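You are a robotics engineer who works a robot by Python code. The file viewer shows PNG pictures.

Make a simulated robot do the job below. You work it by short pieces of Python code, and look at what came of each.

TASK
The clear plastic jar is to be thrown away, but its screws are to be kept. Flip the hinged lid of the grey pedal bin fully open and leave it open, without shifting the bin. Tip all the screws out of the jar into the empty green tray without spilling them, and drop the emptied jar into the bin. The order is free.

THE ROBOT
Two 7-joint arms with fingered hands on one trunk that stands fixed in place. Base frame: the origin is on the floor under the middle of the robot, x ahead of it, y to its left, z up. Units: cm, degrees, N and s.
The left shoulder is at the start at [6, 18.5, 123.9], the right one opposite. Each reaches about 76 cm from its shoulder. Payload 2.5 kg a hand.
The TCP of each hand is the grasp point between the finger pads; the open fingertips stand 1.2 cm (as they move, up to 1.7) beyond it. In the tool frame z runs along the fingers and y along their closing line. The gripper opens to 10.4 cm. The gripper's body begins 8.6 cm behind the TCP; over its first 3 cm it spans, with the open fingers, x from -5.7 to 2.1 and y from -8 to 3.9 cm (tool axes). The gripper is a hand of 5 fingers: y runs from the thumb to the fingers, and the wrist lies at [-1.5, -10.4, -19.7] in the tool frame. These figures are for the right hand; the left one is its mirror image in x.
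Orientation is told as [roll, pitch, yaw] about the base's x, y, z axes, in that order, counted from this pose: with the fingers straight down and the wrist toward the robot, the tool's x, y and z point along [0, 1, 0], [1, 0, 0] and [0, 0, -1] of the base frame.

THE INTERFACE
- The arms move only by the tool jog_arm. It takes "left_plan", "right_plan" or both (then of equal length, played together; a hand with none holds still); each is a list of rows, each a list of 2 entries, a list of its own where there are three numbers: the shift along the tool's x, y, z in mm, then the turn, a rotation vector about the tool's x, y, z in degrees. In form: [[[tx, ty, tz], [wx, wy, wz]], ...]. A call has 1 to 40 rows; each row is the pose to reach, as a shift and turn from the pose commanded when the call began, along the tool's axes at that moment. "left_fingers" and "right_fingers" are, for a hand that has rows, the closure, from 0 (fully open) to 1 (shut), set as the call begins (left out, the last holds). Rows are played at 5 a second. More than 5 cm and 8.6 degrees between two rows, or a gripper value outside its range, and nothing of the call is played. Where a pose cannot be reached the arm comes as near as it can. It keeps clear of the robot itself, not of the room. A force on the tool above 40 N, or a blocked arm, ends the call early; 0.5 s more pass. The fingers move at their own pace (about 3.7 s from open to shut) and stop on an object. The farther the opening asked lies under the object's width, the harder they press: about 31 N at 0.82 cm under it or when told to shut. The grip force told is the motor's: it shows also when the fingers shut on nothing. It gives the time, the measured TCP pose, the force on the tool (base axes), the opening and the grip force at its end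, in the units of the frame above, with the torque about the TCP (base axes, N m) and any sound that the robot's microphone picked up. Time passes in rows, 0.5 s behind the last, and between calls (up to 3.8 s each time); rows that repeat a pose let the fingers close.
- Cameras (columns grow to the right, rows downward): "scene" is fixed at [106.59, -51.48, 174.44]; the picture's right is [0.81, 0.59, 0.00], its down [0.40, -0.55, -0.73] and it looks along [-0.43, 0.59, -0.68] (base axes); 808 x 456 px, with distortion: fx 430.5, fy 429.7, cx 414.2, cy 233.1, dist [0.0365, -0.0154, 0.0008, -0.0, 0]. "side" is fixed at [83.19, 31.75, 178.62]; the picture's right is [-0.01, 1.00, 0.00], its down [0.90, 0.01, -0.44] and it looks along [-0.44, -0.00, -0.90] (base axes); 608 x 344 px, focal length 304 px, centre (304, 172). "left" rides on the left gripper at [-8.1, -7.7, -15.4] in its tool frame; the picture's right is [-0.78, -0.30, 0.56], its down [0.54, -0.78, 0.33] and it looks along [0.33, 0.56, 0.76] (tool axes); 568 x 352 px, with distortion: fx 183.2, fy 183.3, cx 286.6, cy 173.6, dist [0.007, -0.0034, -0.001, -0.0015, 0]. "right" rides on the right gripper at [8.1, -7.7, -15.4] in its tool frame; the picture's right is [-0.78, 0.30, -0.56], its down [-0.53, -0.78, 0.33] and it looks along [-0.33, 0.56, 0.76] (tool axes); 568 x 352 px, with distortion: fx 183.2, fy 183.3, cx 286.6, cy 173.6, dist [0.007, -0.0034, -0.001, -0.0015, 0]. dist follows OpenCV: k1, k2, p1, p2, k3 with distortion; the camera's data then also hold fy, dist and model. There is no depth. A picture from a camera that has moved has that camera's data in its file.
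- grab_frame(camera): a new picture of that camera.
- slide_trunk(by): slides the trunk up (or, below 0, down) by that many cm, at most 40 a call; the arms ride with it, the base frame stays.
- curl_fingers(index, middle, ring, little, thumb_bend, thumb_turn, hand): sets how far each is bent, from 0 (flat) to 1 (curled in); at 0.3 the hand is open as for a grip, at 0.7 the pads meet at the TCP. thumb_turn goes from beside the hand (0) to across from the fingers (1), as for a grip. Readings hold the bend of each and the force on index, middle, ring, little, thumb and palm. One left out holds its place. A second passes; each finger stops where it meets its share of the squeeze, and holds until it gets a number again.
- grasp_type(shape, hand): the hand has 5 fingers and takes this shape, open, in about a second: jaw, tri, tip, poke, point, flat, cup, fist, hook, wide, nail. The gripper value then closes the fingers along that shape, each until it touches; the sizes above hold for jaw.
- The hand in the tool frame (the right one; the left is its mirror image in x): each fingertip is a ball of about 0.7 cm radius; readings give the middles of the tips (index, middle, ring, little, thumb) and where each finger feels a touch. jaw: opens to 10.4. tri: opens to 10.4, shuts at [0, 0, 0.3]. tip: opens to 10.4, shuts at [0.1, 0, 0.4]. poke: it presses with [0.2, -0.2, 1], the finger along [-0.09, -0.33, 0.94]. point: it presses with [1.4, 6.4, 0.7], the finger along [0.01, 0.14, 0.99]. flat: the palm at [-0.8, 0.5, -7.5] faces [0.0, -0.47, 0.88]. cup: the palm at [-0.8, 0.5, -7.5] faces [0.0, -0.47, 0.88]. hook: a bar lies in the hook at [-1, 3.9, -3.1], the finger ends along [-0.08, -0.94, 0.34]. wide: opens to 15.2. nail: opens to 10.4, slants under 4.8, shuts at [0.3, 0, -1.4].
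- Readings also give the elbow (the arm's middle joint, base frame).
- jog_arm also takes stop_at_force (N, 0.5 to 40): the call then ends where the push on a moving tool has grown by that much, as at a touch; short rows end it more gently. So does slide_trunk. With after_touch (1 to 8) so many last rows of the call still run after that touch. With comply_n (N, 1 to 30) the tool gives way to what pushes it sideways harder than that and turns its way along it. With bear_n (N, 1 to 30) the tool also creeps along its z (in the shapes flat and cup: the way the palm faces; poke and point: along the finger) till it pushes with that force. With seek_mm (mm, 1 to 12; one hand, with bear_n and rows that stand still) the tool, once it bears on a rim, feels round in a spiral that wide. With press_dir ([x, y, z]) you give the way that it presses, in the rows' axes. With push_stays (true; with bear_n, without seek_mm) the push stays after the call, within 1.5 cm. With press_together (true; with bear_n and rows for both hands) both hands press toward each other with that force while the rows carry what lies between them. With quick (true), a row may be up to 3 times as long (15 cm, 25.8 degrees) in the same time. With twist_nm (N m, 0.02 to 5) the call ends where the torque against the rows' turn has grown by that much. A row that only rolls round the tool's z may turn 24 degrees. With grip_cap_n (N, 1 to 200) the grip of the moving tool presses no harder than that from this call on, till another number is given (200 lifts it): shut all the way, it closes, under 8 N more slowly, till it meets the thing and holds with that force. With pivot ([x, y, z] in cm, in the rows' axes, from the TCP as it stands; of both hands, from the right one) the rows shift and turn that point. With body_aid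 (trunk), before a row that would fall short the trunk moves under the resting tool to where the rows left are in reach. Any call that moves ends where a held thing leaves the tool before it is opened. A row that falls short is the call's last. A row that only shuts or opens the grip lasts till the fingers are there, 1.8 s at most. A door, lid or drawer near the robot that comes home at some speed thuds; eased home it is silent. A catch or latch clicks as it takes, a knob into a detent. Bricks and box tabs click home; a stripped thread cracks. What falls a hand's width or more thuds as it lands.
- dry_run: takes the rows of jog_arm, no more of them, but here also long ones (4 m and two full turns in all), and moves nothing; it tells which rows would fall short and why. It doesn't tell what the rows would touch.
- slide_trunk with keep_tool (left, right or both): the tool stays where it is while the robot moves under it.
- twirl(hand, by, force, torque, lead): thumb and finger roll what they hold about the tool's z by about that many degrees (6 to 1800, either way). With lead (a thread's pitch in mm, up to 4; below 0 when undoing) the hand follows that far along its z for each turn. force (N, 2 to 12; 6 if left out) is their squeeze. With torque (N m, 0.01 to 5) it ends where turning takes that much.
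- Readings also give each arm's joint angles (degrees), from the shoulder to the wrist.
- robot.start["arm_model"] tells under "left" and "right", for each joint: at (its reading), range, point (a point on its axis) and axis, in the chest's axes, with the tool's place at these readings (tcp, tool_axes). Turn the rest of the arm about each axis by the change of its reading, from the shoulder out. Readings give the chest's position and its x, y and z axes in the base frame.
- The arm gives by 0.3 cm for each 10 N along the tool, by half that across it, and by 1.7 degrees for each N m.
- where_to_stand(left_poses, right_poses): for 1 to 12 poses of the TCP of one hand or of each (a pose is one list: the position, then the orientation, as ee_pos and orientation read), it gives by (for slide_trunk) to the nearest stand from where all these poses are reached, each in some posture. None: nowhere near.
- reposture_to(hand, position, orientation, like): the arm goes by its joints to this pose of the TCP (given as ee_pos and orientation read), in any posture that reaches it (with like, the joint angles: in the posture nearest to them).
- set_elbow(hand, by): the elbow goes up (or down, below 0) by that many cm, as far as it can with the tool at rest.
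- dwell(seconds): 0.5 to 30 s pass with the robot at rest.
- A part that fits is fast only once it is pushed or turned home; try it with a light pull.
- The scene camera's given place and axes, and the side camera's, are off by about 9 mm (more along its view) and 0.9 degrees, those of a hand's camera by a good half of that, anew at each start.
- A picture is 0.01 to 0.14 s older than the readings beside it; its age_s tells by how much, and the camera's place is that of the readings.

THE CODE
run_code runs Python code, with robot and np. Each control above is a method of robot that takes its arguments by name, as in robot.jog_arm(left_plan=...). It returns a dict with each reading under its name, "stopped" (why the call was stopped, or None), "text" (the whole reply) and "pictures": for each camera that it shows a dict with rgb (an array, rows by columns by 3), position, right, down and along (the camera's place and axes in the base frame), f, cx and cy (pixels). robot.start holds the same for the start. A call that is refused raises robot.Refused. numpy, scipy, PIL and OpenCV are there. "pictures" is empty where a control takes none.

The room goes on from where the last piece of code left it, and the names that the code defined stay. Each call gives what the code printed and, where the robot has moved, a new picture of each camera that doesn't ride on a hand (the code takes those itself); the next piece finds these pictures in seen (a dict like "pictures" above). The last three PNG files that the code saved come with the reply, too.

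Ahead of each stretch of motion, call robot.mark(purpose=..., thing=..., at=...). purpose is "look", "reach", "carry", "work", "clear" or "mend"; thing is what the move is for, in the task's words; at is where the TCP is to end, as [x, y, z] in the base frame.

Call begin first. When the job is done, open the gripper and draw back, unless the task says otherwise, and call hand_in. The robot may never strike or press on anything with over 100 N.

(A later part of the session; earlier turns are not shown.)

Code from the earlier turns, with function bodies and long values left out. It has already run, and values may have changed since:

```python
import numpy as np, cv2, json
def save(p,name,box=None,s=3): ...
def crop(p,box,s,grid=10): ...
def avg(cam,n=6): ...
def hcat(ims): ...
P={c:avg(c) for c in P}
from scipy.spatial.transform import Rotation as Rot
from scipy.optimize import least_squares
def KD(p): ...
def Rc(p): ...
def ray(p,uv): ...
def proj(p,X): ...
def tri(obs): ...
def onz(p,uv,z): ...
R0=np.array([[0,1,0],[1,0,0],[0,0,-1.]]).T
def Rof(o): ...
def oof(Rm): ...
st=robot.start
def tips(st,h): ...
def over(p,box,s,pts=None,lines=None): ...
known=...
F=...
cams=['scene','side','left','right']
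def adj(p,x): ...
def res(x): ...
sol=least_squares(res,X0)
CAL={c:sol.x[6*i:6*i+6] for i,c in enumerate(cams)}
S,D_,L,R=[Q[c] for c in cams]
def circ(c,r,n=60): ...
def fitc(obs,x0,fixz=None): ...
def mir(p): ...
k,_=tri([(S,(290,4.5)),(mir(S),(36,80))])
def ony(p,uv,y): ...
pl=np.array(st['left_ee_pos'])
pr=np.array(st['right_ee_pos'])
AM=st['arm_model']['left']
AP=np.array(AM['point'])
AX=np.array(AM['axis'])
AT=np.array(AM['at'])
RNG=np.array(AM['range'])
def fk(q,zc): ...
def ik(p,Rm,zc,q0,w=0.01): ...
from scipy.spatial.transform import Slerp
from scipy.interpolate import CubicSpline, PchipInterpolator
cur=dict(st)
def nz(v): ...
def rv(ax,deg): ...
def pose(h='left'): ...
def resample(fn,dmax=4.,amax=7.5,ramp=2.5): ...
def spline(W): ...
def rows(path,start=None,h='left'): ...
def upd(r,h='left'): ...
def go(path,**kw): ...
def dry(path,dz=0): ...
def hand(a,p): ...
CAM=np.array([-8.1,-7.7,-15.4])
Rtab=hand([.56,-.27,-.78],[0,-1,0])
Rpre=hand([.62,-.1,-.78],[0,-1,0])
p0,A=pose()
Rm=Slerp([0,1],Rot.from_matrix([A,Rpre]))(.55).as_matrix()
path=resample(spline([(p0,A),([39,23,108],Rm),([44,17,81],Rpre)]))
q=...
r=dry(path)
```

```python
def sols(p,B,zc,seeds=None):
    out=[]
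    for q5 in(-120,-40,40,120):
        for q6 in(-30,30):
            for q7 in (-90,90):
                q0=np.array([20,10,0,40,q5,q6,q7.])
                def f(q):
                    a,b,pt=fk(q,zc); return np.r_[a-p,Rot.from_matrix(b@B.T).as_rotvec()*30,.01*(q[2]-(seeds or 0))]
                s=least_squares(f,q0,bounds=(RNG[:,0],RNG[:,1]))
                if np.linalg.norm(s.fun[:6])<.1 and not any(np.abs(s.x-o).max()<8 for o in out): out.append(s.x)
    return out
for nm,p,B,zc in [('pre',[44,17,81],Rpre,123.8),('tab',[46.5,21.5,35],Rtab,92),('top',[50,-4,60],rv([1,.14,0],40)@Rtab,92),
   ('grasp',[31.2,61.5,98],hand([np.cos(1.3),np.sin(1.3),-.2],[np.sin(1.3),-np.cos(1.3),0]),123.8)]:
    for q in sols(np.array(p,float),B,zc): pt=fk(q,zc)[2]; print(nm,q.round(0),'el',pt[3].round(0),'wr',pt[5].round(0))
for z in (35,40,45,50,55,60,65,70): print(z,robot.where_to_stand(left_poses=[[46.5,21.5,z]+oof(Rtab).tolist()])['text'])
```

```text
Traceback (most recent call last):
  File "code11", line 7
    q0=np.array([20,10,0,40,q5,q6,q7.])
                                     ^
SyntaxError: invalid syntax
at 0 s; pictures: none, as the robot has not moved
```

```python
def sols(p,B,zc,seeds=None):
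    out=[]
    for q5 in(-120,-40,40,120):
        for q6 in(-30,30):
            for q7 in (-90,90):
                q0=np.array([20.,10,0,40,q5,q6,q7])
                def f(q):
                    a,b,pt=fk(q,zc); return np.r_[a-p,Rot.from_matrix(b@B.T).as_rotvec()*30,.01*(q[2]-(seeds or 0))]
                s=least_squares(f,q0,bounds=(RNG[:,0],RNG[:,1]),max_nfev=40)
                if np.linalg.norm(s.fun[:6])<.1 and not any(np.abs(s.x-o).max()<8 for o in out): out.append(s.x)
    return out
for nm,p,B,zc in [('pre',[44,17,81],Rpre,123.8),('tab',[46.5,21.5,35],Rtab,92),('top',[50,-4,60],rv([1,.14,0],40)@Rtab,92),
   ('grasp',[31.2,61.5,98],hand([np.cos(1.3),np.sin(1.3),-.2],[np.sin(1.3),-np.cos(1.3),0]),123.8)]:
    for q in sols(np.array(p,float),B,zc): pt=fk(q,zc)[2]; print(nm,q.round(0),'el',pt[3].round(0),'wr',pt[5].round(0))
for z in (35,40,45,50,55,60,65,70): print(z,robot.where_to_stand(left_poses=[[46.5,21.5,z]+oof(Rtab).tolist()])['text'])
```

```text
pre [ -10.   17.   -6.  104. -164.   53.  -83.] el [ 4. 26. 98.] wr [29. 23. 97.]
pre [-10.  11.  -0. 104.  15. -55.  89.] el [ 3. 23. 97.] wr [29. 23. 97.]
pre [ -9.  20.  -8. 104.  16. -52. 101.] el [ 4. 28. 98.] wr [29. 23. 97.]
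tab [  13.   15.   -0.   40. -115.   33. -145.] el [14. 25. 67.] wr [33. 31. 51.]
tab [ 13.  15.  -0.  40.  65. -33.  35.] el [14. 25. 67.] wr [33. 31. 51.]
tab [ 32.  33. -86.  40.   5.   9. 172.] el [19. 32. 72.] wr [33. 31. 51.]
top [  54.    0.  -72.   79. -164.  104.  -43.] el [28. 17. 77.] wr [39. -7. 79.]
top [ 26. -23. -30.  79. -37. -97. 100.] el [18.  7. 71.] wr [39. -7. 79.]
top [ 26. -23. -30.  79. 143.  96. -80.] el [18.  7. 71.] wr [39. -7. 79.]
grasp [ -48.   82.    0.  103.  -12.  -84. -135.] el [  4.  45. 120.] wr [ 22.  41. 101.]
grasp [-26.  29.  29. 103. -40. -58. 172.] el [ -2.  32. 102.] wr [ 22.  41. 101.]
grasp [  34.  -11.   90.  103. -164.   21. -142.] el [ 21.  15. 102.] wr [ 22.  41. 101.]
grasp [-46.  72.   6. 103. 162.  82.  35.] el [  2.  44. 117.] wr [ 22.  41. 101.]
35 by: -50.0
40 by: -40.0
45 by: -40.0
50 by: -30.0
55 by: -30.0
60 by: -20.0
65 by: -20.0
70 by: -10.0
at 0 s; pictures: scene, side
```

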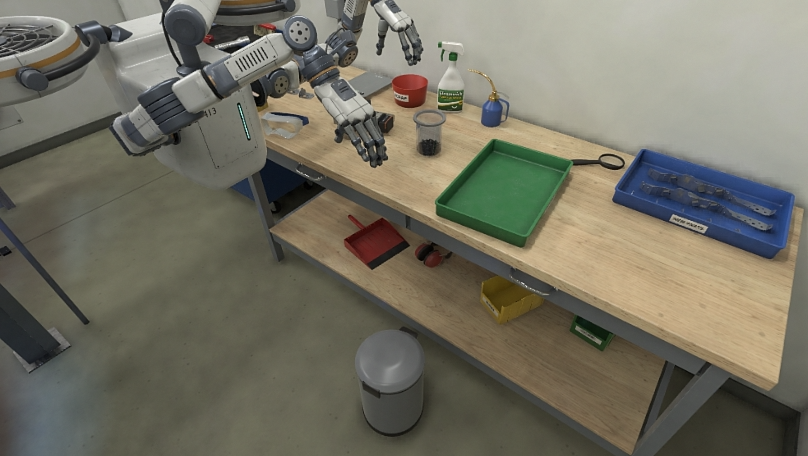

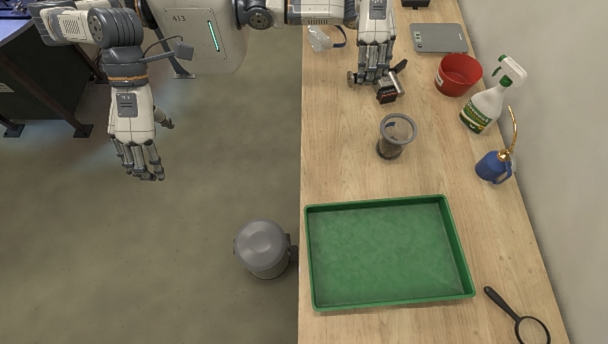

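```python
ppre=np.array([41,16,77.])
qpre,e=ik(ppre,Rpre,123.8,np.array([-5,5,2,90,20,-45,80.]),w=np.array([1e-4,1e-4,.05,1e-4,1e-4,1e-4,1e-4])); print(qpre.round(0),e)
TIP=np.array(st['left_fingertips'])
for s in np.linspace(0,1,11):
    p,B,pt=fk(AT+(qpre-AT)*s,123.8); T=p+TIP@B.T
    print(p.round(0),'el',pt[3].round(0),'wr',pt[5].round(0),'cam',(p+B@CAM).round(0),'little',T[3].round(0),'thumb',T[4].round(0))
for z in (35+31.8,35+30,35+28):
    print(z);dry([(np.array([46.5,21.5,z]),Rtab)])
```

```text
[-16.   5.   2. 100.  14. -47.  83.] 6.805031134355217e-07
[ 29.  44. 128.] el [  7.  46. 124.] wr [ 19.  46. 147.] cam [ 22.  36. 143.] little [ 35.  49. 129.] thumb [ 23.  44. 127.]
[ 32.  46. 122.] el [  7.  45. 120.] wr [ 22.  49. 141.] cam [ 26.  39. 138.] little [ 37.  52. 123.] thumb [ 26.  45. 122.]
[ 35.  48. 115.] el [  6.  45. 116.] wr [ 24.  50. 135.] cam [ 30.  42. 133.] little [ 38.  54. 115.] thumb [ 29.  45. 116.]
[ 36.  48. 108.] el [  6.  43. 113.] wr [ 26.  51. 128.] cam [ 34.  43. 126.] little [ 38.  55. 108.] thumb [ 31.  45. 109.]
[ 37.  48. 101.] el [  5.  41. 109.] wr [ 27.  50. 121.] cam [ 36.  44. 120.] little [ 38.  55. 100.] thumb [ 33.  44. 102.]
[38. 45. 94.] el [  4.  39. 106.] wr [ 27.  48. 114.] cam [ 37.  43. 113.] little [38. 53. 93.] thumb [35. 41. 96.]
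[39. 42. 88.] el [  4.  36. 103.] wr [ 28.  44. 107.] cam [ 38.  41. 107.] little [38. 49. 86.] thumb [35. 37. 90.]
[39. 37. 83.] el [  3.  33. 101.] wr [ 28.  40. 102.] cam [ 38.  37. 102.] little [38. 44. 80.] thumb [36. 32. 85.]
[40. 31. 79.] el [ 2. 29. 99.] wr [27. 34. 98.] cam [38. 32. 98.] little [38. 37. 76.] thumb [37. 26. 82.]
[40. 24. 77.] el [ 1. 25. 98.] wr [27. 28. 95.] cam [38. 27. 96.] little [38. 30. 73.] thumb [38. 19. 80.]
[41. 16. 77.] el [ 1. 21. 97.] wr [26. 22. 93.] cam [37. 21. 95.] little [39. 21. 72.] thumb [39. 12. 80.]
66.8
every row is in reach
left fingertips at the last pose, as now bent (base frame): [[49.7, 24.9, 63.4], [48.4, 24.9, 62.3], [46.9, 25.2, 61.5], [44.9, 26.6, 61.7], [43.7, 17.9, 70.7]]
65
every row is in reach
left fingertips at the last pose, as now bent (base frame): [[49.7, 24.9, 61.6], [48.4, 24.9, 60.5], [46.9, 25.2, 59.7], [44.9, 26.6, 59.9], [43.7, 17.9, 68.9]]
63
left hand would fall short: row 1 (row 1: the arm is stretched; short by 1.2 cm and 2.0 degrees; the last pose is in reach with the trunk moved by -10.0 cm; with body_aid the robot looks for a place from which the rows are in reach)
left fingertips at the last pose, as now bent (base frame): [[49.7, 24.9, 59.6], [48.4, 24.9, 58.5], [46.9, 25.2, 57.7], [44.9, 26.6, 57.9], [43.7, 17.9, 66.9]]
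at 0 s; pictures: scene, side
```

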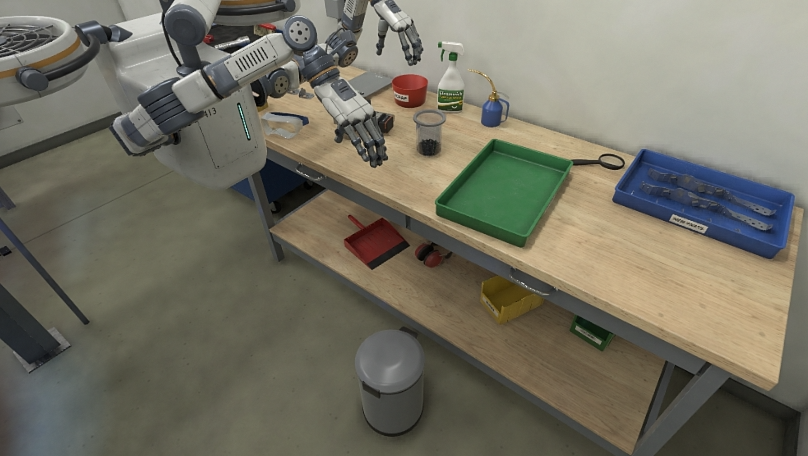

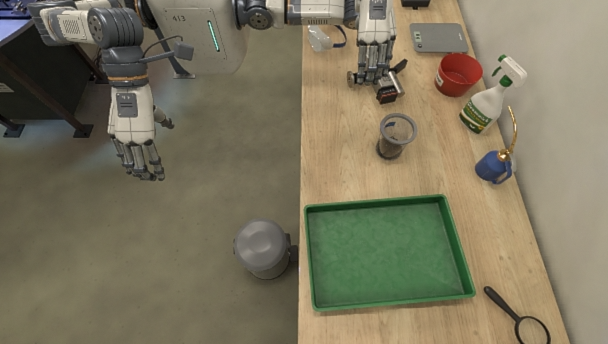

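```python
pv=np.array([46,18,102.]); Rv=hand([.8,-.1,-.58],[0,-1,-.3])
qv,e=ik(pv,Rv,123.8,np.array([10,5,2,110,20,-65,70.]),w=np.array([1e-4,.05,1e-4,1e-4,1e-4,1e-4,1e-4])); print(qv.round(0),e)
def show(p,B,pt,q=None):
    T=p+TIP@B.T
    print(p.round(0),'el',pt[3].round(0),'wr',pt[5].round(0),'cam',(p+B@CAM).round(0),'little',T[3].round(0),'thumb',T[4].round(0),'' if q is None else q.round(0))
np.set_printoptions(suppress=True,linewidth=200)
for s in np.linspace(0,1,11): show(*fk(AT+(qv-AT)*s,123.8))
def sim(path,q,zc,every=1):
    for i,(p,B) in enumerate(path):
        q,e=ik(p,B,zc,q)
        if i%every==0 or i==len(path)-1 or e>.3:
            show(*fk(q,zc),q)
            if e>.3: print('  ERR',e)
    return q
q=sim(resample(spline([(pv,Rv),(ppre,Rpre)])),qv,123.8)
```

```text
[  2.   5.  12. 133.  18. -82.  70.] 1.0111804324995183e-06
[ 29.  44. 128.] el [  7.  46. 124.] wr [ 19.  46. 147.] cam [ 22.  36. 143.] little [ 35.  49. 129.] thumb [ 23.  44. 127.] 
[ 31.  46. 122.] el [  7.  45. 120.] wr [ 21.  47. 142.] cam [ 25.  38. 139.] little [ 36.  51. 124.] thumb [ 25.  44. 122.] 
[ 33.  46. 117.] el [  7.  45. 116.] wr [ 22.  48. 137.] cam [ 28.  39. 134.] little [ 37.  52. 118.] thumb [ 27.  44. 117.] 
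[ 34.  45. 112.] el [  7.  43. 113.] wr [ 24.  47. 132.] cam [ 30.  39. 130.] little [ 37.  52. 112.] thumb [ 29.  42. 113.] 
[ 36.  43. 108.] el [  7.  41. 109.] wr [ 25.  45. 127.] cam [ 33.  38. 126.] little [ 38.  50. 107.] thumb [ 31.  40. 108.] 
[ 38.  40. 104.] el [  7.  39. 106.] wr [ 26.  43. 123.] cam [ 35.  36. 122.] little [ 39.  48. 103.] thumb [ 33.  37. 104.] 
[ 39.  37. 101.] el [  7.  36. 103.] wr [ 27.  40. 119.] cam [ 36.  34. 119.] little [ 41.  44. 100.] thumb [ 35.  33. 102.] 
[41. 32. 99.] el [  8.  33. 101.] wr [ 28.  36. 117.] cam [ 37.  30. 117.] little [42. 40. 97.] thumb [ 37.  28. 100.] 
[43. 28. 99.] el [ 8. 29. 99.] wr [ 28.  32. 115.] cam [ 38.  27. 117.] little [44. 35. 96.] thumb [ 39.  23. 100.] 
[ 45.  23. 100.] el [ 8. 25. 98.] wr [ 28.  28. 114.] cam [ 38.  24. 117.] little [45. 29. 97.] thumb [ 41.  18. 101.] 
[ 46.  18. 102.] el [ 9. 21. 97.] wr [ 28.  24. 114.] cam [ 37.  21. 119.] little [46. 24. 98.] thumb [ 42.  14. 103.] 
[ 46.  18. 100.] el [ 8. 21. 97.] wr [ 28.  24. 113.] cam [ 37.  21. 117.] little [46. 24. 97.] thumb [ 42.  13. 102.] [ -1.   4.  11. 132.  17. -80.  70.]
[45. 18. 97.] el [ 6. 20. 97.] wr [ 28.  23. 110.] cam [ 37.  21. 114.] little [45. 24. 93.] thumb [41. 13. 99.] [ -5.   2.  11. 130.  16. -76.  70.]
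[44. 17. 93.] el [ 4. 19. 97.] wr [ 27.  23. 107.] cam [ 37.  21. 111.] little [44. 23. 89.] thumb [41. 13. 95.] [ -9.   0.  11. 126.  15. -70.  70.]
[43. 17. 90.] el [ 2. 18. 97.] wr [ 27.  23. 104.] cam [ 37.  21. 107.] little [43. 23. 85.] thumb [40. 13. 92.] [-12.  -2.  11. 121.  15. -65.  69.]
[43. 17. 86.] el [ 1. 17. 97.] wr [ 27.  22. 100.] cam [ 37.  21. 103.] little [42. 23. 81.] thumb [40. 12. 88.] [-14.  -3.  11. 116.  14. -60.  69.]
[42. 16. 82.] el [ 1. 17. 97.] wr [27. 22. 97.] cam [ 37.  21. 100.] little [41. 22. 77.] thumb [39. 12. 84.] [-15.  -4.  11. 109.  14. -55.  69.]
[41. 16. 79.] el [ 1. 17. 97.] wr [26. 22. 94.] cam [37. 21. 97.] little [40. 22. 74.] thumb [39. 12. 82.] [-15.  -5.  11. 103.  15. -51.  69.]
[41. 16. 77.] el [ 1. 16. 97.] wr [26. 22. 93.] cam [37. 21. 95.] little [39. 21. 72.] thumb [39. 12. 80.] [-14.  -5.  11. 100.  15. -49.  69.]
at 0 s; pictures: none, as the robot has not moved
```

```python
pv=np.array([48,18,107.]); Rv=hand([.86,-.1,-.5],[0,-1,-.3])
qv,e=ik(pv,Rv,123.8,np.array([10,8,2,110,20,-65,70.]),w=np.array([1e-4,.05,1e-4,1e-4,1e-4,1e-4,1e-4])); print(qv.round(0),e)
zmin=min((fk(AT+(qv-AT)*s,123.8)[0]+TIP@fk(AT+(qv-AT)*s,123.8)[1].T)[:,2].min() for s in np.linspace(0,1,21)); print(zmin)
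assert zmin>98
robot.mark(purpose='reach',thing='lid of the grey pedal bin',at=[46.5,22,35])
r=robot.reposture_to(hand='left',position=pv.tolist(),orientation=oof(Rv).tolist(),like=qv.tolist()); upd(r)
path=resample(spline([pose(),(ppre,Rpre)]))
d=dry(path)
if 'every row' in d['text'] and cur['left_elbow'][1]<28 and not r['stopped']:
    go(path,left_fingers=0.45)
```

```text
[  9.   8.  10. 134.  19. -84.  73.] 1.1013823005014201e-06
99.79227483105022
time: 3.1
left_ee_pos: [48.1, 17.9, 107.0]
left_orientation: [-59.4, 9.4, 45.8]
left_ft_force: [-0.3, -0.7, 0.4]
left_wrist_torque: [-0.01, -0.02, -0.02]
left_grip_width: 10.38
left_grip_force: 0.0
left_shape: jaw
left_bend: [0.3, 0.3, 0.3, 0.3, 0.3, 0.97]
left_finger forces: [0.0, 0.0, 0.0, 0.0, 0.0, 0.0]
left_fingertips: [[-0.56, 5.8, 0.24], [1.1, 5.91, 0.5], [2.81, 5.99, -0.01], [4.3, 5.72, -1.89], [-0.03, -5.96, 0.16]]
left_joint angles: [12.6, 58.7, -18.2, 133.4, 24.7, -62.3, 123.7]
left_elbow: [10.71, 41.33, 110.35]
trunk travel left (down, up): [-63.4, 30.6]
chest position: [0.08, 0.06, 124.01]
chest axes: [[1.0, 0.0, 0.0], [0.0, 1.0, 0.0], [0.0, 0.0, 1.0]]
every row is in reach
left fingertips at the last pose, as now bent (base frame): [[43.9, 20.2, 74.1], [42.7, 20.2, 73.0], [41.2, 20.6, 72.1], [39.0, 21.6, 72.4], [38.5, 11.7, 80.0]]
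at 3 s; pictures: scene, side
```

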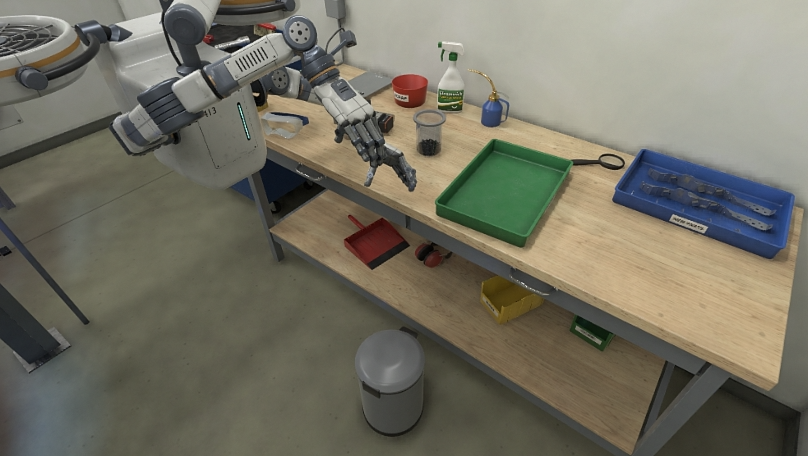

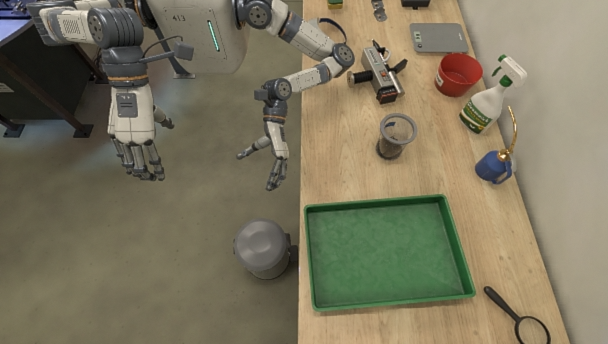

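```python
HL=[robot.grab_frame(camera='left')['pictures']['left']]
r=robot.set_elbow(hand='left',by=-14); upd(r)
path=resample(spline([pose(),(ppre,Rpre)]))
q=sim(path,np.array(cur['left_joint angles']),cur['chest position'][2],3)
d=dry(path)
if 'every row' in d['text'] and cur['left_elbow'][1]<27 and not r['stopped']:
    go(path,left_fingers=0.45)
```

```text
time: 5.0
left_ee_pos: [47.92, 18.05, 107.06]
left_orientation: [-59.3, 9.5, 45.8]
left_ft_force: [0.1, -0.1, -0.9]
left_wrist_torque: [-0.03, -0.06, -0.05]
left_grip_width: 10.38
left_grip_force: 0.1
left_shape: jaw
left_bend: [0.3, 0.3, 0.3, 0.3, 0.3, 0.97]
left_finger forces: [0.1, 0.1, 0.1, 0.1, 0.0, 0.0]
left_fingertips: [[-0.56, 5.8, 0.24], [1.1, 5.91, 0.5], [2.81, 5.99, -0.01], [4.3, 5.72, -1.89], [-0.03, -5.96, 0.16]]
left_joint angles: [9.3, 4.6, 12.2, 133.5, 18.1, -84.7, 69.1]
left_elbow: [12.44, 21.19, 97.84]
trunk travel left (down, up): [-63.4, 30.6]
chest position: [0.02, 0.04, 123.81]
chest axes: [[1.0, 0.0, -0.0001], [0.0, 1.0, 0.0003], [0.0001, -0.0003, 1.0]]
[ 48.  18. 106.] el [11. 21. 97.] wr [ 29.  24. 116.] cam [ 38.  21. 122.] little [ 48.  24. 102.] thumb [ 44.  14. 107.] [  7.   4.  12. 133.  18. -83.  69.]
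[45. 17. 96.] el [ 5. 18. 97.] wr [ 28.  23. 108.] cam [ 37.  21. 113.] little [45. 23. 91.] thumb [42. 13. 97.] [ -7.  -2.  12. 127.  15. -71.  68.]
[43. 17. 85.] el [ 2. 16. 97.] wr [ 27.  22. 100.] cam [ 37.  21. 103.] little [42. 22. 80.] thumb [40. 12. 87.] [-14.  -5.  12. 114.  14. -58.  68.]
[41. 16. 77.] el [ 1. 16. 97.] wr [26. 22. 93.] cam [37. 21. 95.] little [39. 21. 72.] thumb [39. 12. 80.] [-14.  -7.  12. 100.  15. -50.  67.]
every row is in reach
left fingertips at the last pose, as now bent (base frame): [[44.2, 20.1, 74.1], [43.0, 20.1, 72.9], [41.5, 20.4, 72.0], [39.3, 21.5, 72.3], [38.8, 11.5, 79.9]]
time: 7.5
left_ee_pos: [41.11, 15.92, 76.86]
left_orientation: [-47.3, 31.9, 60.3]
left_ft_force: [-0.8, -0.1, 0.0]
left_wrist_torque: [0.01, 0.02, -0.01]
left_grip_width: 5.62
left_grip_force: 0.0
left_shape: jaw
left_bend: [0.48, 0.48, 0.48, 0.48, 0.48, 1.0]
left_finger forces: [0.0, 0.1, 0.0, 0.0, 0.0, 0.0]
left_fingertips: [[-0.5, 3.51, 0.38], [1.03, 3.6, 0.38], [2.74, 3.73, 0.04], [4.24, 3.52, -0.94], [-0.04, -3.67, 0.3]]
left_joint angles: [-15.3, 11.5, -3.9, 99.3, 12.9, -44.3, 92.4]
left_elbow: [0.54, 23.86, 98.02]
left joints allow a turn about the tool's z of: [130.0, -150.0]
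trunk travel left (down, up): [-63.4, 30.6]
chest position: [0.01, 0.06, 123.86]
chest axes: [[1.0, 0.0, 0.0], [0.0, 1.0, 0.0], [0.0, 0.0, 1.0]]
at 7 s; pictures: scene, side
```

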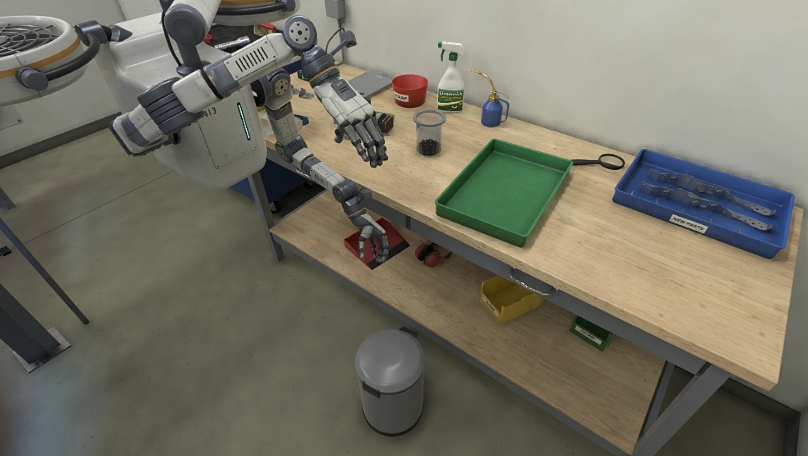

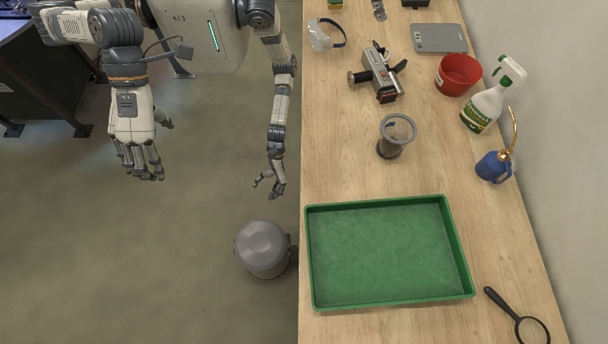

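```python
def G(c,n=3): return adj(avg(c,n),CAL[c])
d=G('side'); l=G('left'); HL.append(avg('left'))
crop(d,(220,0,340,200),6).save('a.png')
save(l,'b.png',None,2)
crop(G('scene'),(230,50,400,270),5).save('c.png')
for u in (272,294,296,298): print(u,onz(d,(u,68),99))
print(proj(d,cur['left_elbow']))
```

```text
272 [ 3.6 19.5 99. ]
294 [ 3.55 27.27 99.  ]
296 [ 3.55 27.97 99.  ]
298 [ 3.54 28.68 99.  ]
[[284.80737604  63.71693565]]
at 7 s; pictures: a.png, b.png, c.png
```

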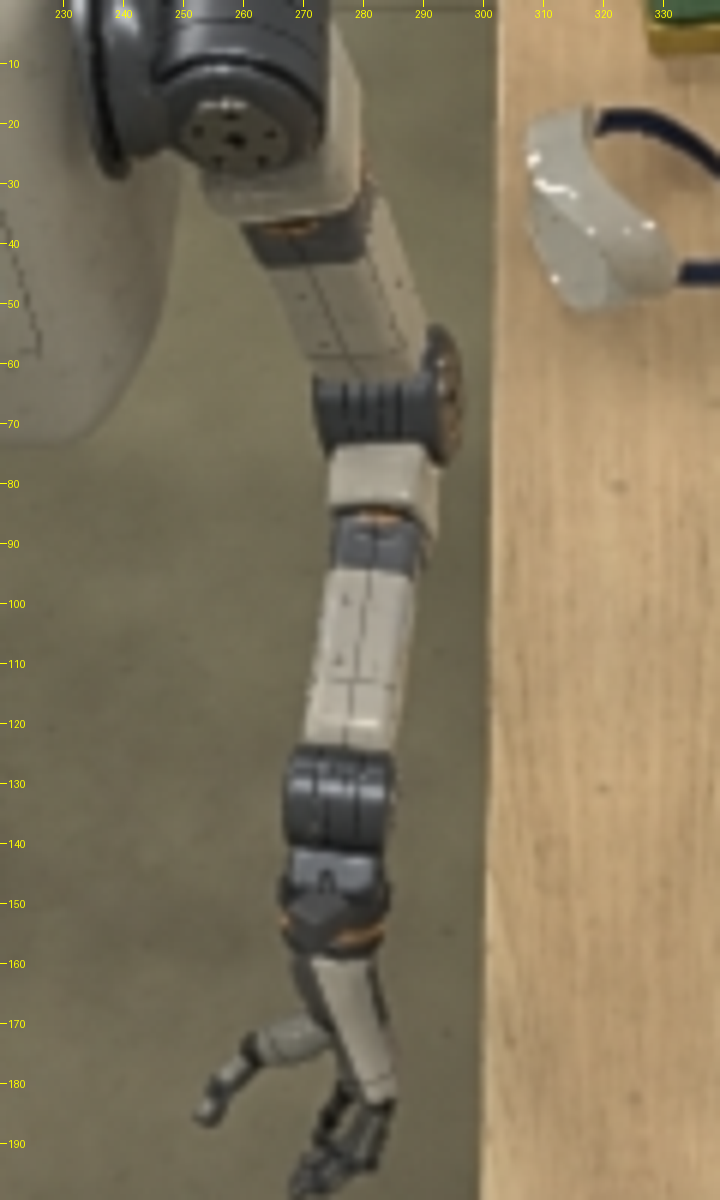

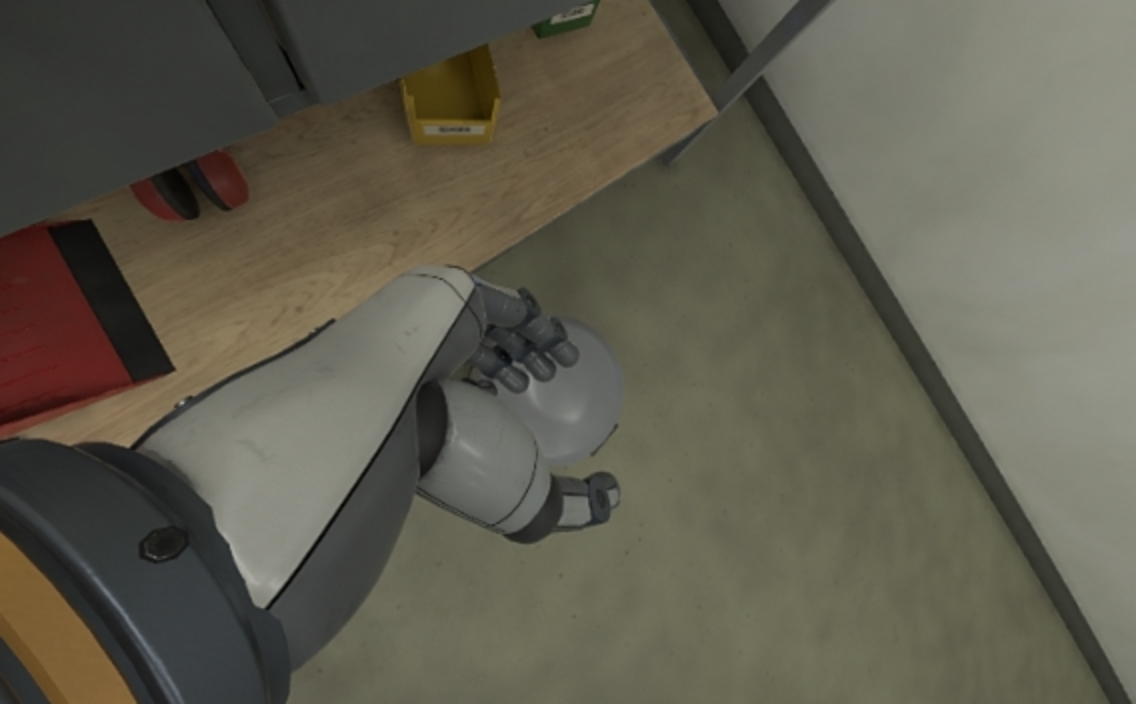

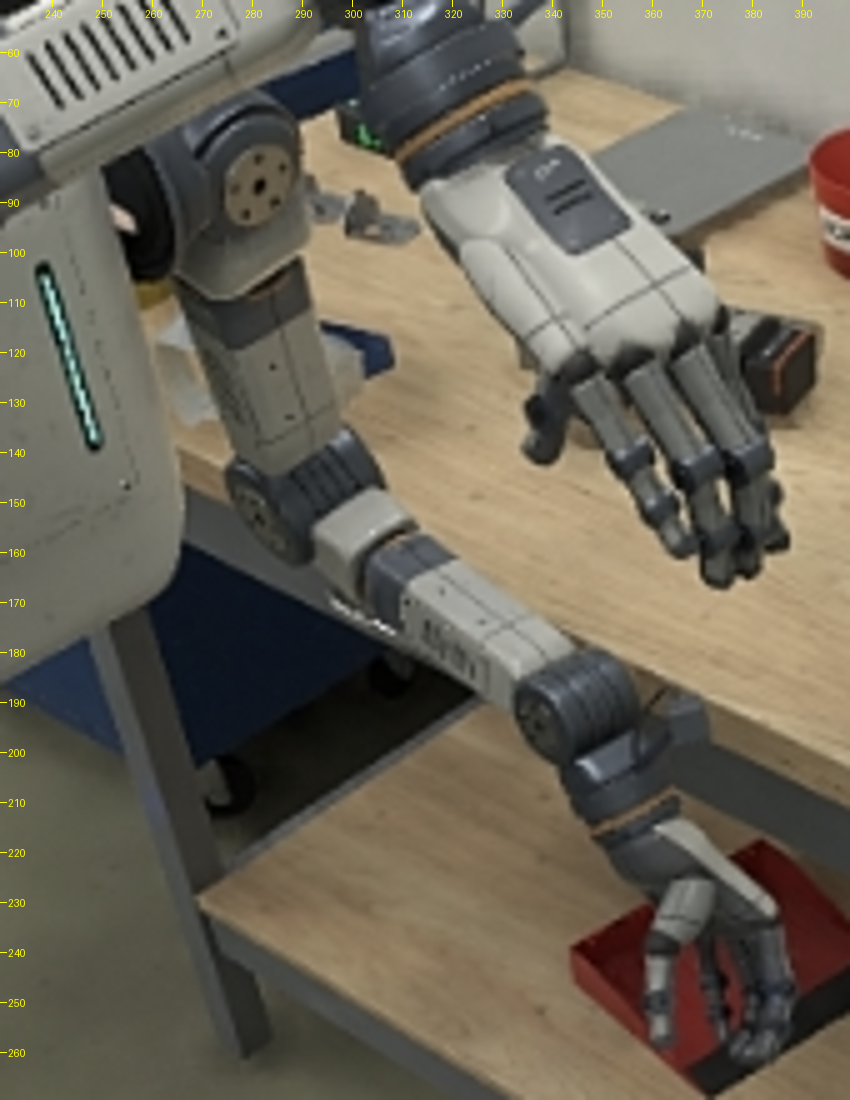

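```python
r=robot.set_elbow(hand='left',by=-1.0); upd(r)
if cur['left_elbow'][1]<24.2:
    r=robot.slide_trunk(by=-30); upd(r)
    HL.append(avg('left')); HR=[avg('right')]
    save(HL[-1],'a.png',None,2); save(HR[-1],'b.png',None,2)
```

```text
time: 8.5
left_ee_pos: [41.11, 15.92, 76.89]
left_orientation: [-47.2, 31.9, 60.3]
left_ft_force: [0.2, 0.6, 0.1]
left_wrist_torque: [0.02, -0.02, -0.02]
left_grip_width: 5.62
left_grip_force: 0.2
left_shape: jaw
left_bend: [0.48, 0.48, 0.48, 0.49, 0.48, 1.0]
left_finger forces: [0.0, 0.1, 0.1, 0.0, 0.0, 0.0]
left_fingertips: [[-0.5, 3.51, 0.38], [1.03, 3.6, 0.38], [2.67, 3.59, -0.01], [4.24, 3.47, -0.99], [-0.04, -3.67, 0.3]]
left_joint angles: [-15.2, 1.0, 5.5, 99.5, 14.3, -47.0, 77.7]
left_elbow: [1.16, 19.14, 97.08]
trunk travel left (down, up): [-63.4, 30.6]
chest position: [0.01, 0.05, 123.84]
chest axes: [[1.0, 0.0, 0.0], [0.0, 1.0, 0.0001], [0.0, -0.0001, 1.0]]
time: 12.8
left_ee_pos: [41.17, 16.0, 46.94]
left_orientation: [-47.2, 31.9, 60.3]
left_ft_force: [-0.2, 0.4, -0.5]
left_wrist_torque: [0.02, -0.02, -0.02]
left_grip_width: 5.62
left_grip_force: 0.0
left_shape: jaw
left_bend: [0.48, 0.48, 0.48, 0.49, 0.48, 1.0]
left_finger forces: [0.0, 0.1, 0.1, 0.1, 0.0, 0.0]
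left_fingertips: [[-0.5, 3.51, 0.38], [1.03, 3.6, 0.38], [2.67, 3.59, -0.01], [4.15, 3.52, -0.91], [-0.04, -3.67, 0.3]]
left_joint angles: [-15.1, 1.2, 5.2, 99.7, 14.2, -47.2, 78.2]
left_elbow: [0.7, 19.24, 67.39]
trunk travel left (down, up): [-33.4, 60.6]
chest position: [-0.04, 0.0, 93.93]
chest axes: [[1.0, 0.0, 0.0], [0.0, 1.0, 0.0], [0.0, 0.0, 1.0]]
at 13 s; pictures: scene, side, a.png, b.png
```

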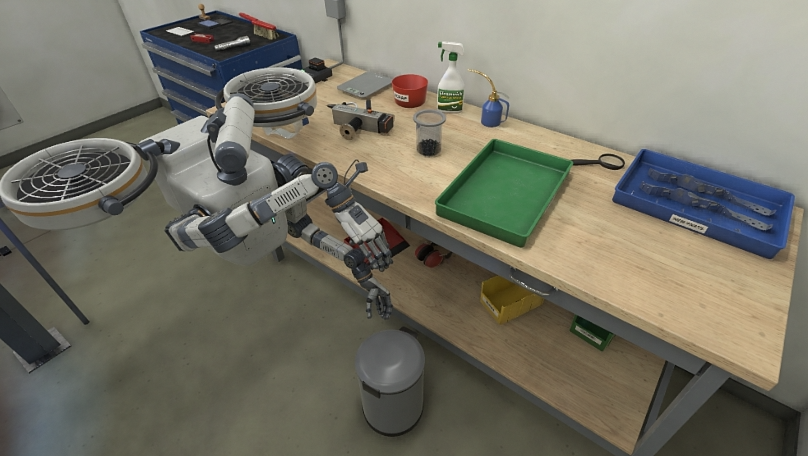

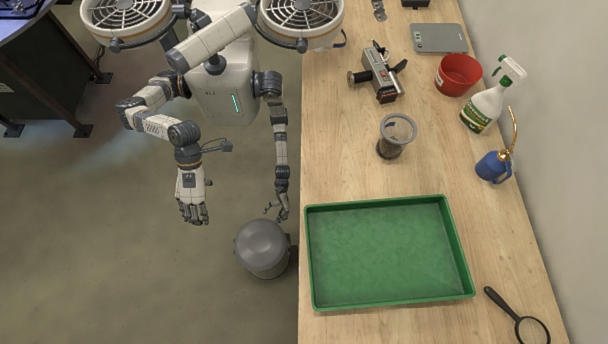

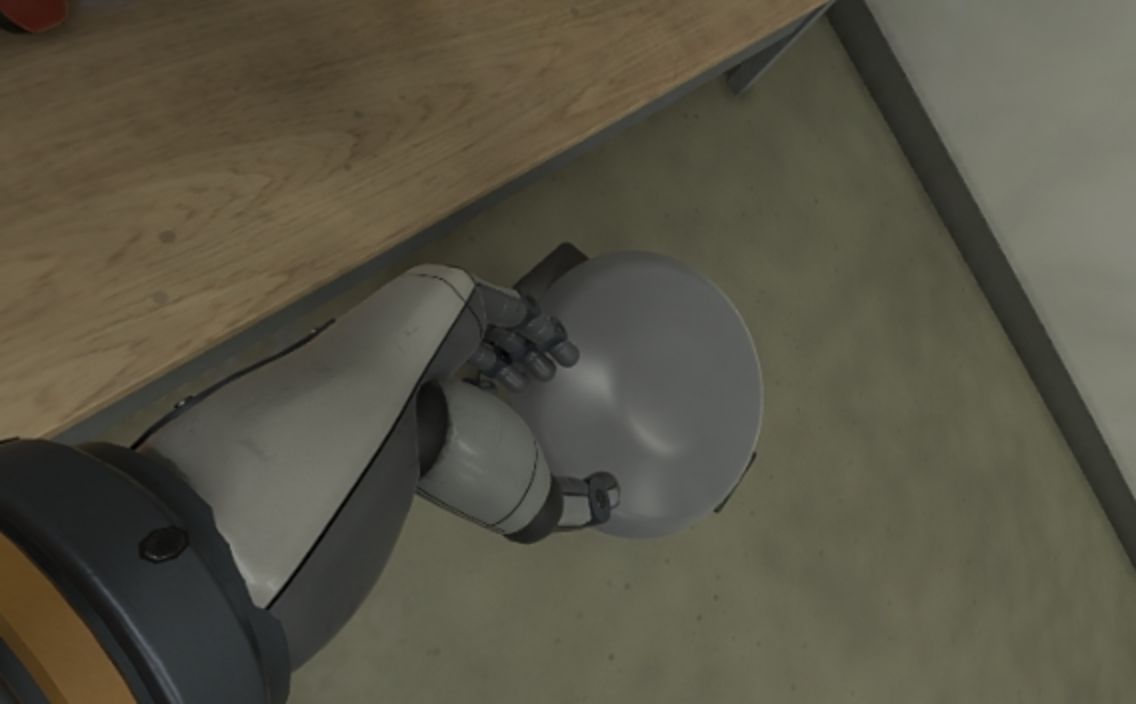

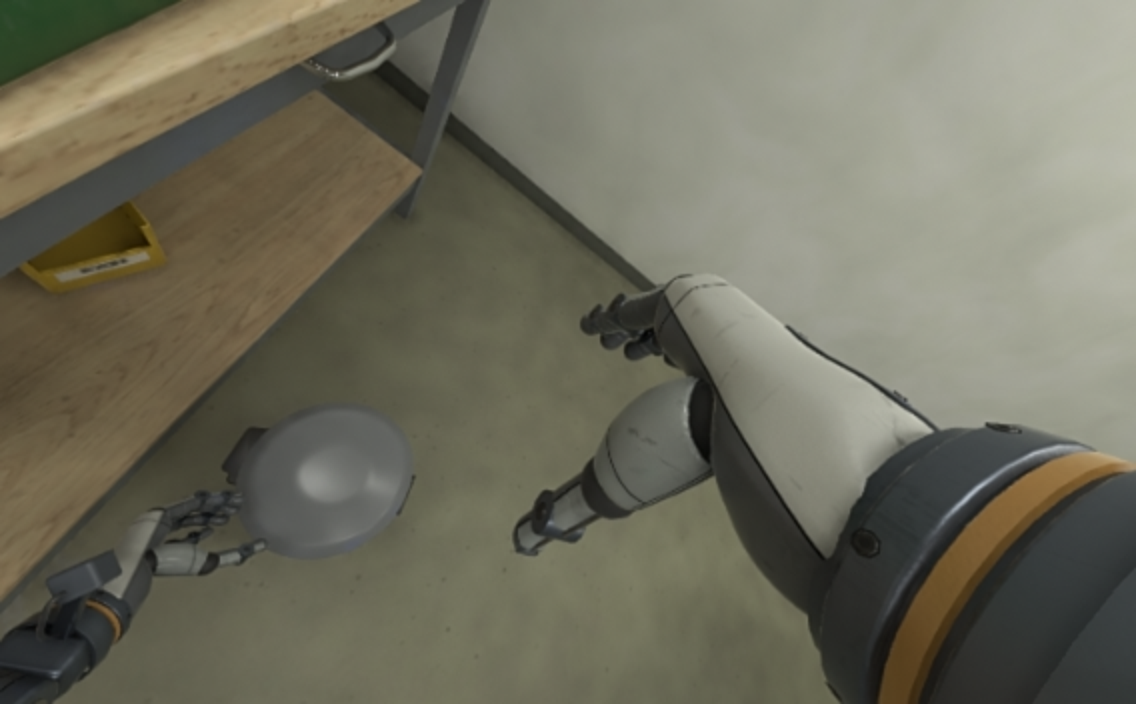

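```python
s2,d2=avg('scene',8),avg('side',8)
l2,r2=HL[-1],HR[-1]
tl2=tips(cur,'left');tr2=tips(cur,'right')
XF={k:sol.x[24+3*i:27+3*i] for i,k in enumerate(F)}
pts=np.vstack([tl2]+[XF[k] for k in('tab1','tab2','h1','h2')])
def br(p,g=1.6):
    q=dict(p);q['rgb']=np.clip(np.asarray(p['rgb'],float)*g,0,255);return q
lid=[circ([51.09,10.13,34.63],12.55)]
over(br(adj(l2,CAL['left'])),(235,110,395,280),6,pts,lid).save('a.png')
over(br(adj(r2,CAL['right'])),(90,190,220,290),9,pts,lid).save('b.png')
hcat([over(br(adj(s2,CAL['scene'])),(345,290,435,405),8,pts,lid),over(br(adj(d2,CAL['side'])),(225,190,310,290),9,pts,lid)]).save('c.png')
```

```text
at 13 s; pictures: a.png, b.png, c.png
```

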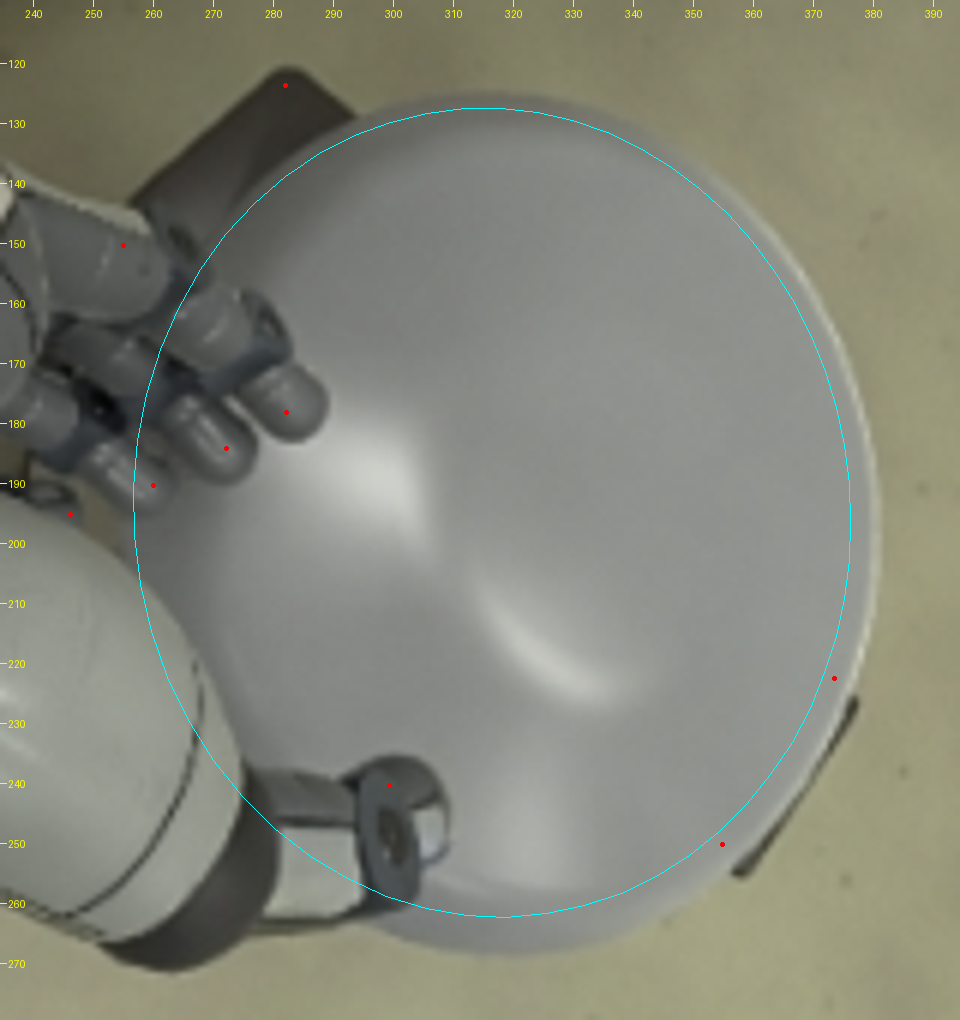

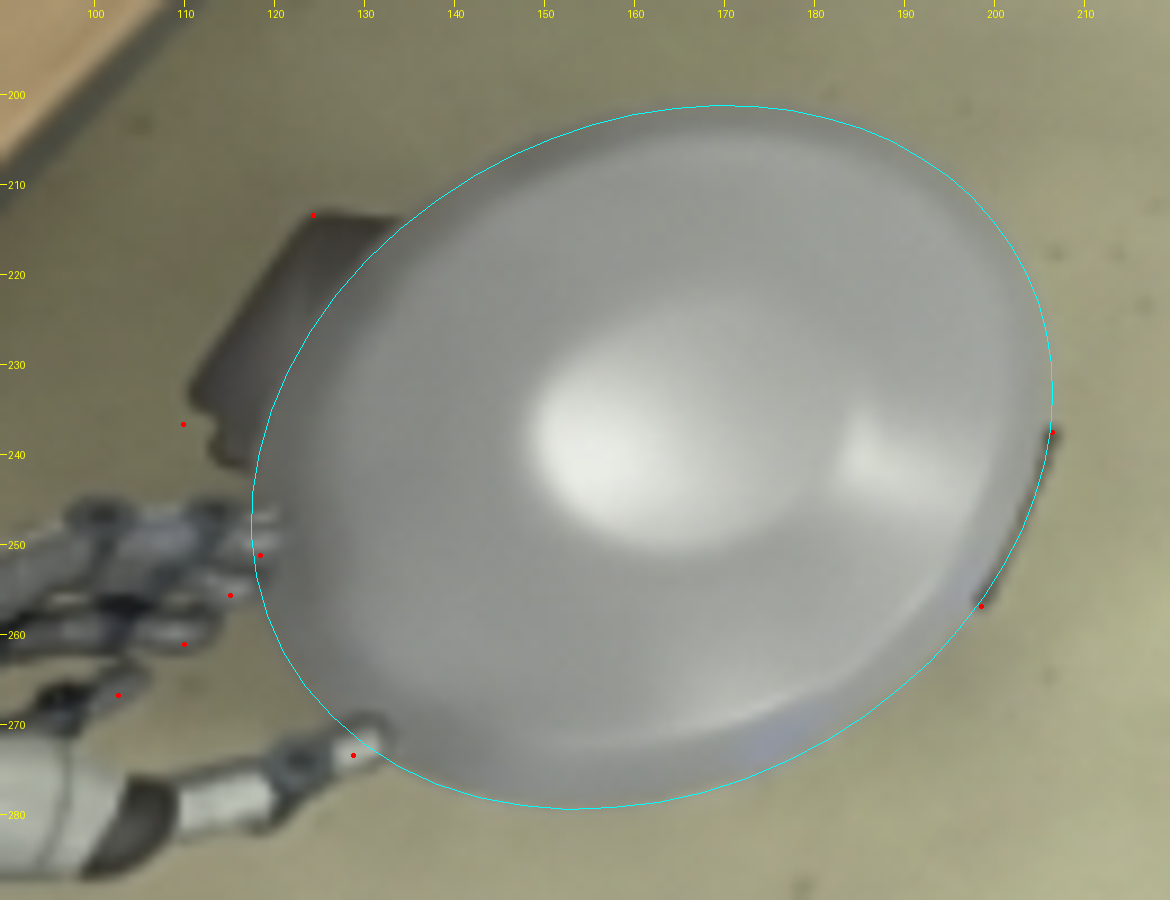

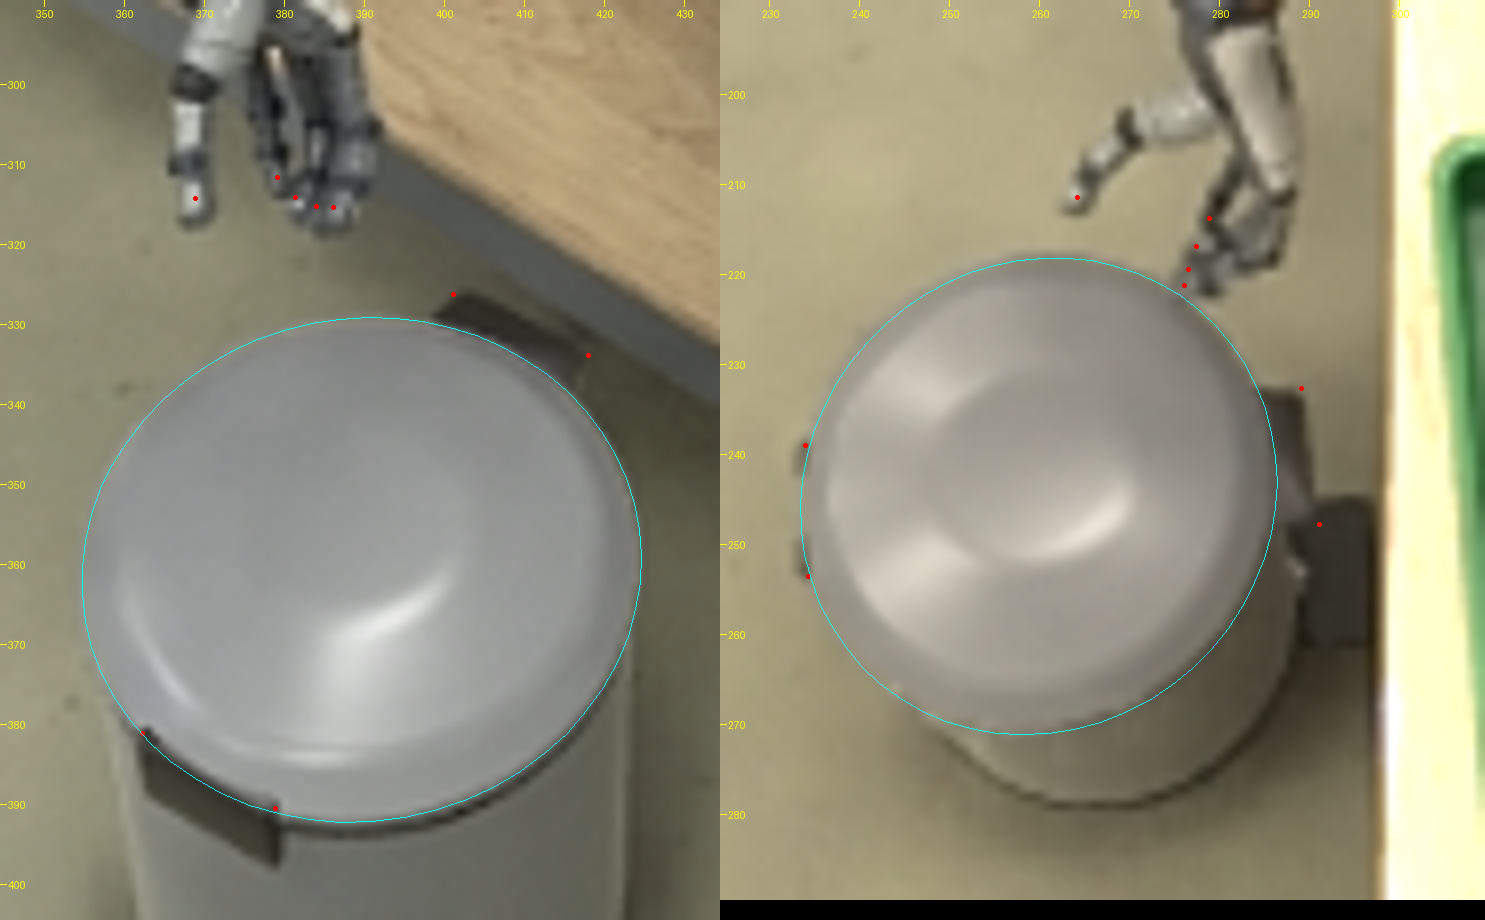

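```python
V={c:(P[c],c) for c in cams}; V['l2']=(l2,'left'); V['r2']=(r2,'right')
known2=known+[('scene',tl2[4],(368.6,315.5)),('scene',tl2[0],(386.5,316.7)),('side',tl2[4],(264,211.8)),('r2',tl2[4],(130.3,271.7)),('r2',tl2[2],(111.5,259.3)),('r2',tl2[3],(104,264.8)),('l2',tl2[0],(283.3,177)),('l2',tl2[1],(271.5,184.7))]
F2={k:dict(v) for k,v in F.items() if k!='Bin'}
F2['tab1'].pop('right');F2['tab1']['r2']=(110,233.7)
F2['tab2'].update(l2=(282.5,119.3),r2=(124.2,212.5)); F2['h1'].update(l2=(358,255),r2=(198.5,256.5)); F2['h2'].update(l2=(377,226.3),r2=(206.5,237.5))
lidobs={'scene':[(354.3,362),(424,359),(390,329),(389,392.3),(410,386)],'side':[(233.7,245),(260,217.7),(259,270.5),(285.5,241)],'left':[(402,171),(468.3,170),(434,147.3),(435,195.5)],'right':[(127.3,249),(193.2,236),(167,213.6),(154,271.5)],
'l2':[(316,124.3),(381.3,198),(320,268.5),(254,198),(360,143),(294,129)],'r2':[(117.5,247),(170,200.8),(206.5,232),(153,279.5)]}
baseobs={'scene':[(391.5,436.3),(370,426),(415,424.5)],'side':[(266,279.7),(282,273)],'left':[(432,209.6),(449,204)]}
keys=list(F2)
x0=np.concatenate([sol.x[:24],[51,10,36.5,12.4,11.8]]+[XF[k] for k in keys])
def res2(x):
    Qv={k:adj(p,x[6*cams.index(c):6*cams.index(c)+6]) for k,(p,c) in V.items()}; r=[]
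    for i,c in enumerate(cams): r+=list(x[6*i:6*i+6]/((1 if i<2 else .55)*np.array([.5,.5,.8,.55,.55,.55])))
    for c,X,uv in known2: r+=list((proj(Qv[c],X)[0]-uv)/(.7 if c in('scene','side','r2') else 1.5))
    XX=dict(zip(keys,x[29:].reshape(-1,3)))
    for k,f in F2.items():
        for c,uv in f.items(): r+=list((proj(Qv[c],XX[k])[0]-uv)/.7)
    z=np.array([XX[k][2] for k in 'ABCD']); r+=list((z-z.mean())/.1)+[(XX['tab1'][2]-XX['tab2'][2])/.1,(XX['h1'][2]-XX['h2'][2])/.1]
    for obs,zz,rr in((lidobs,x[26],x[27]),(baseobs,0,x[28])):
        for c,uvs in obs.items():
            for uv in uvs:
                o,d=ray(Qv[c],uv);t=(zz-o[2])/d[2];X=o+d*t
                r.append((np.linalg.norm(X[:2]-x[24:26])-rr)/(t/Qv[c]['f'])/.9)
    return np.array(r)
s=least_squares(res2,x0,loss='soft_l1'); print(s.cost,len(s.fun),np.abs(s.fun).max())
CAL={c:s.x[6*i:6*i+6] for i,c in enumerate(cams)}; print({c:v.round(2) for c,v in CAL.items()}); print(s.x[24:29].round(2))
XF=dict(zip(keys,s.x[29:].reshape(-1,3))); print({k:v.round(2) for k,v in XF.items()})
```

```text
30.014624068455916 198 7.8906461636526215
{'scene': array([0.53, 0.42, 1.03, 0.02, 0.21, 0.41]), 'side': array([-0.44,  0.03, -0.77,  0.1 , -0.02,  0.04]), 'left': array([ 0.  ,  0.05,  0.76,  0.38, -0.23,  0.13]), 'right': array([ 0.1 , -0.14, -0.43,  0.49, -0.13, -0.08])}
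[50.84 10.24 35.79 12.52 12.21]
{'A': array([53.49, 31.67, 95.  ]), 'B': array([80.56, 34.07, 94.95]), 'C': array([77.16, 74.98, 94.99]), 'D': array([49.95, 72.38, 95.01]), 'Din': array([50.16, 72.61, 90.52]), 'bench': array([139.85,  30.13,  89.91]), 'jarrim': array([ 31.3 ,  59.38, 102.95]), 'tab1': array([45.92, 24.09, 35.36]), 'tab2': array([52.58, 25.  , 35.36]), 'h1': array([48.81, -2.16, 36.01]), 'h2': array([55.47, -1.37, 36.  ])}
at 13 s; pictures: none, as the robot has not moved
```

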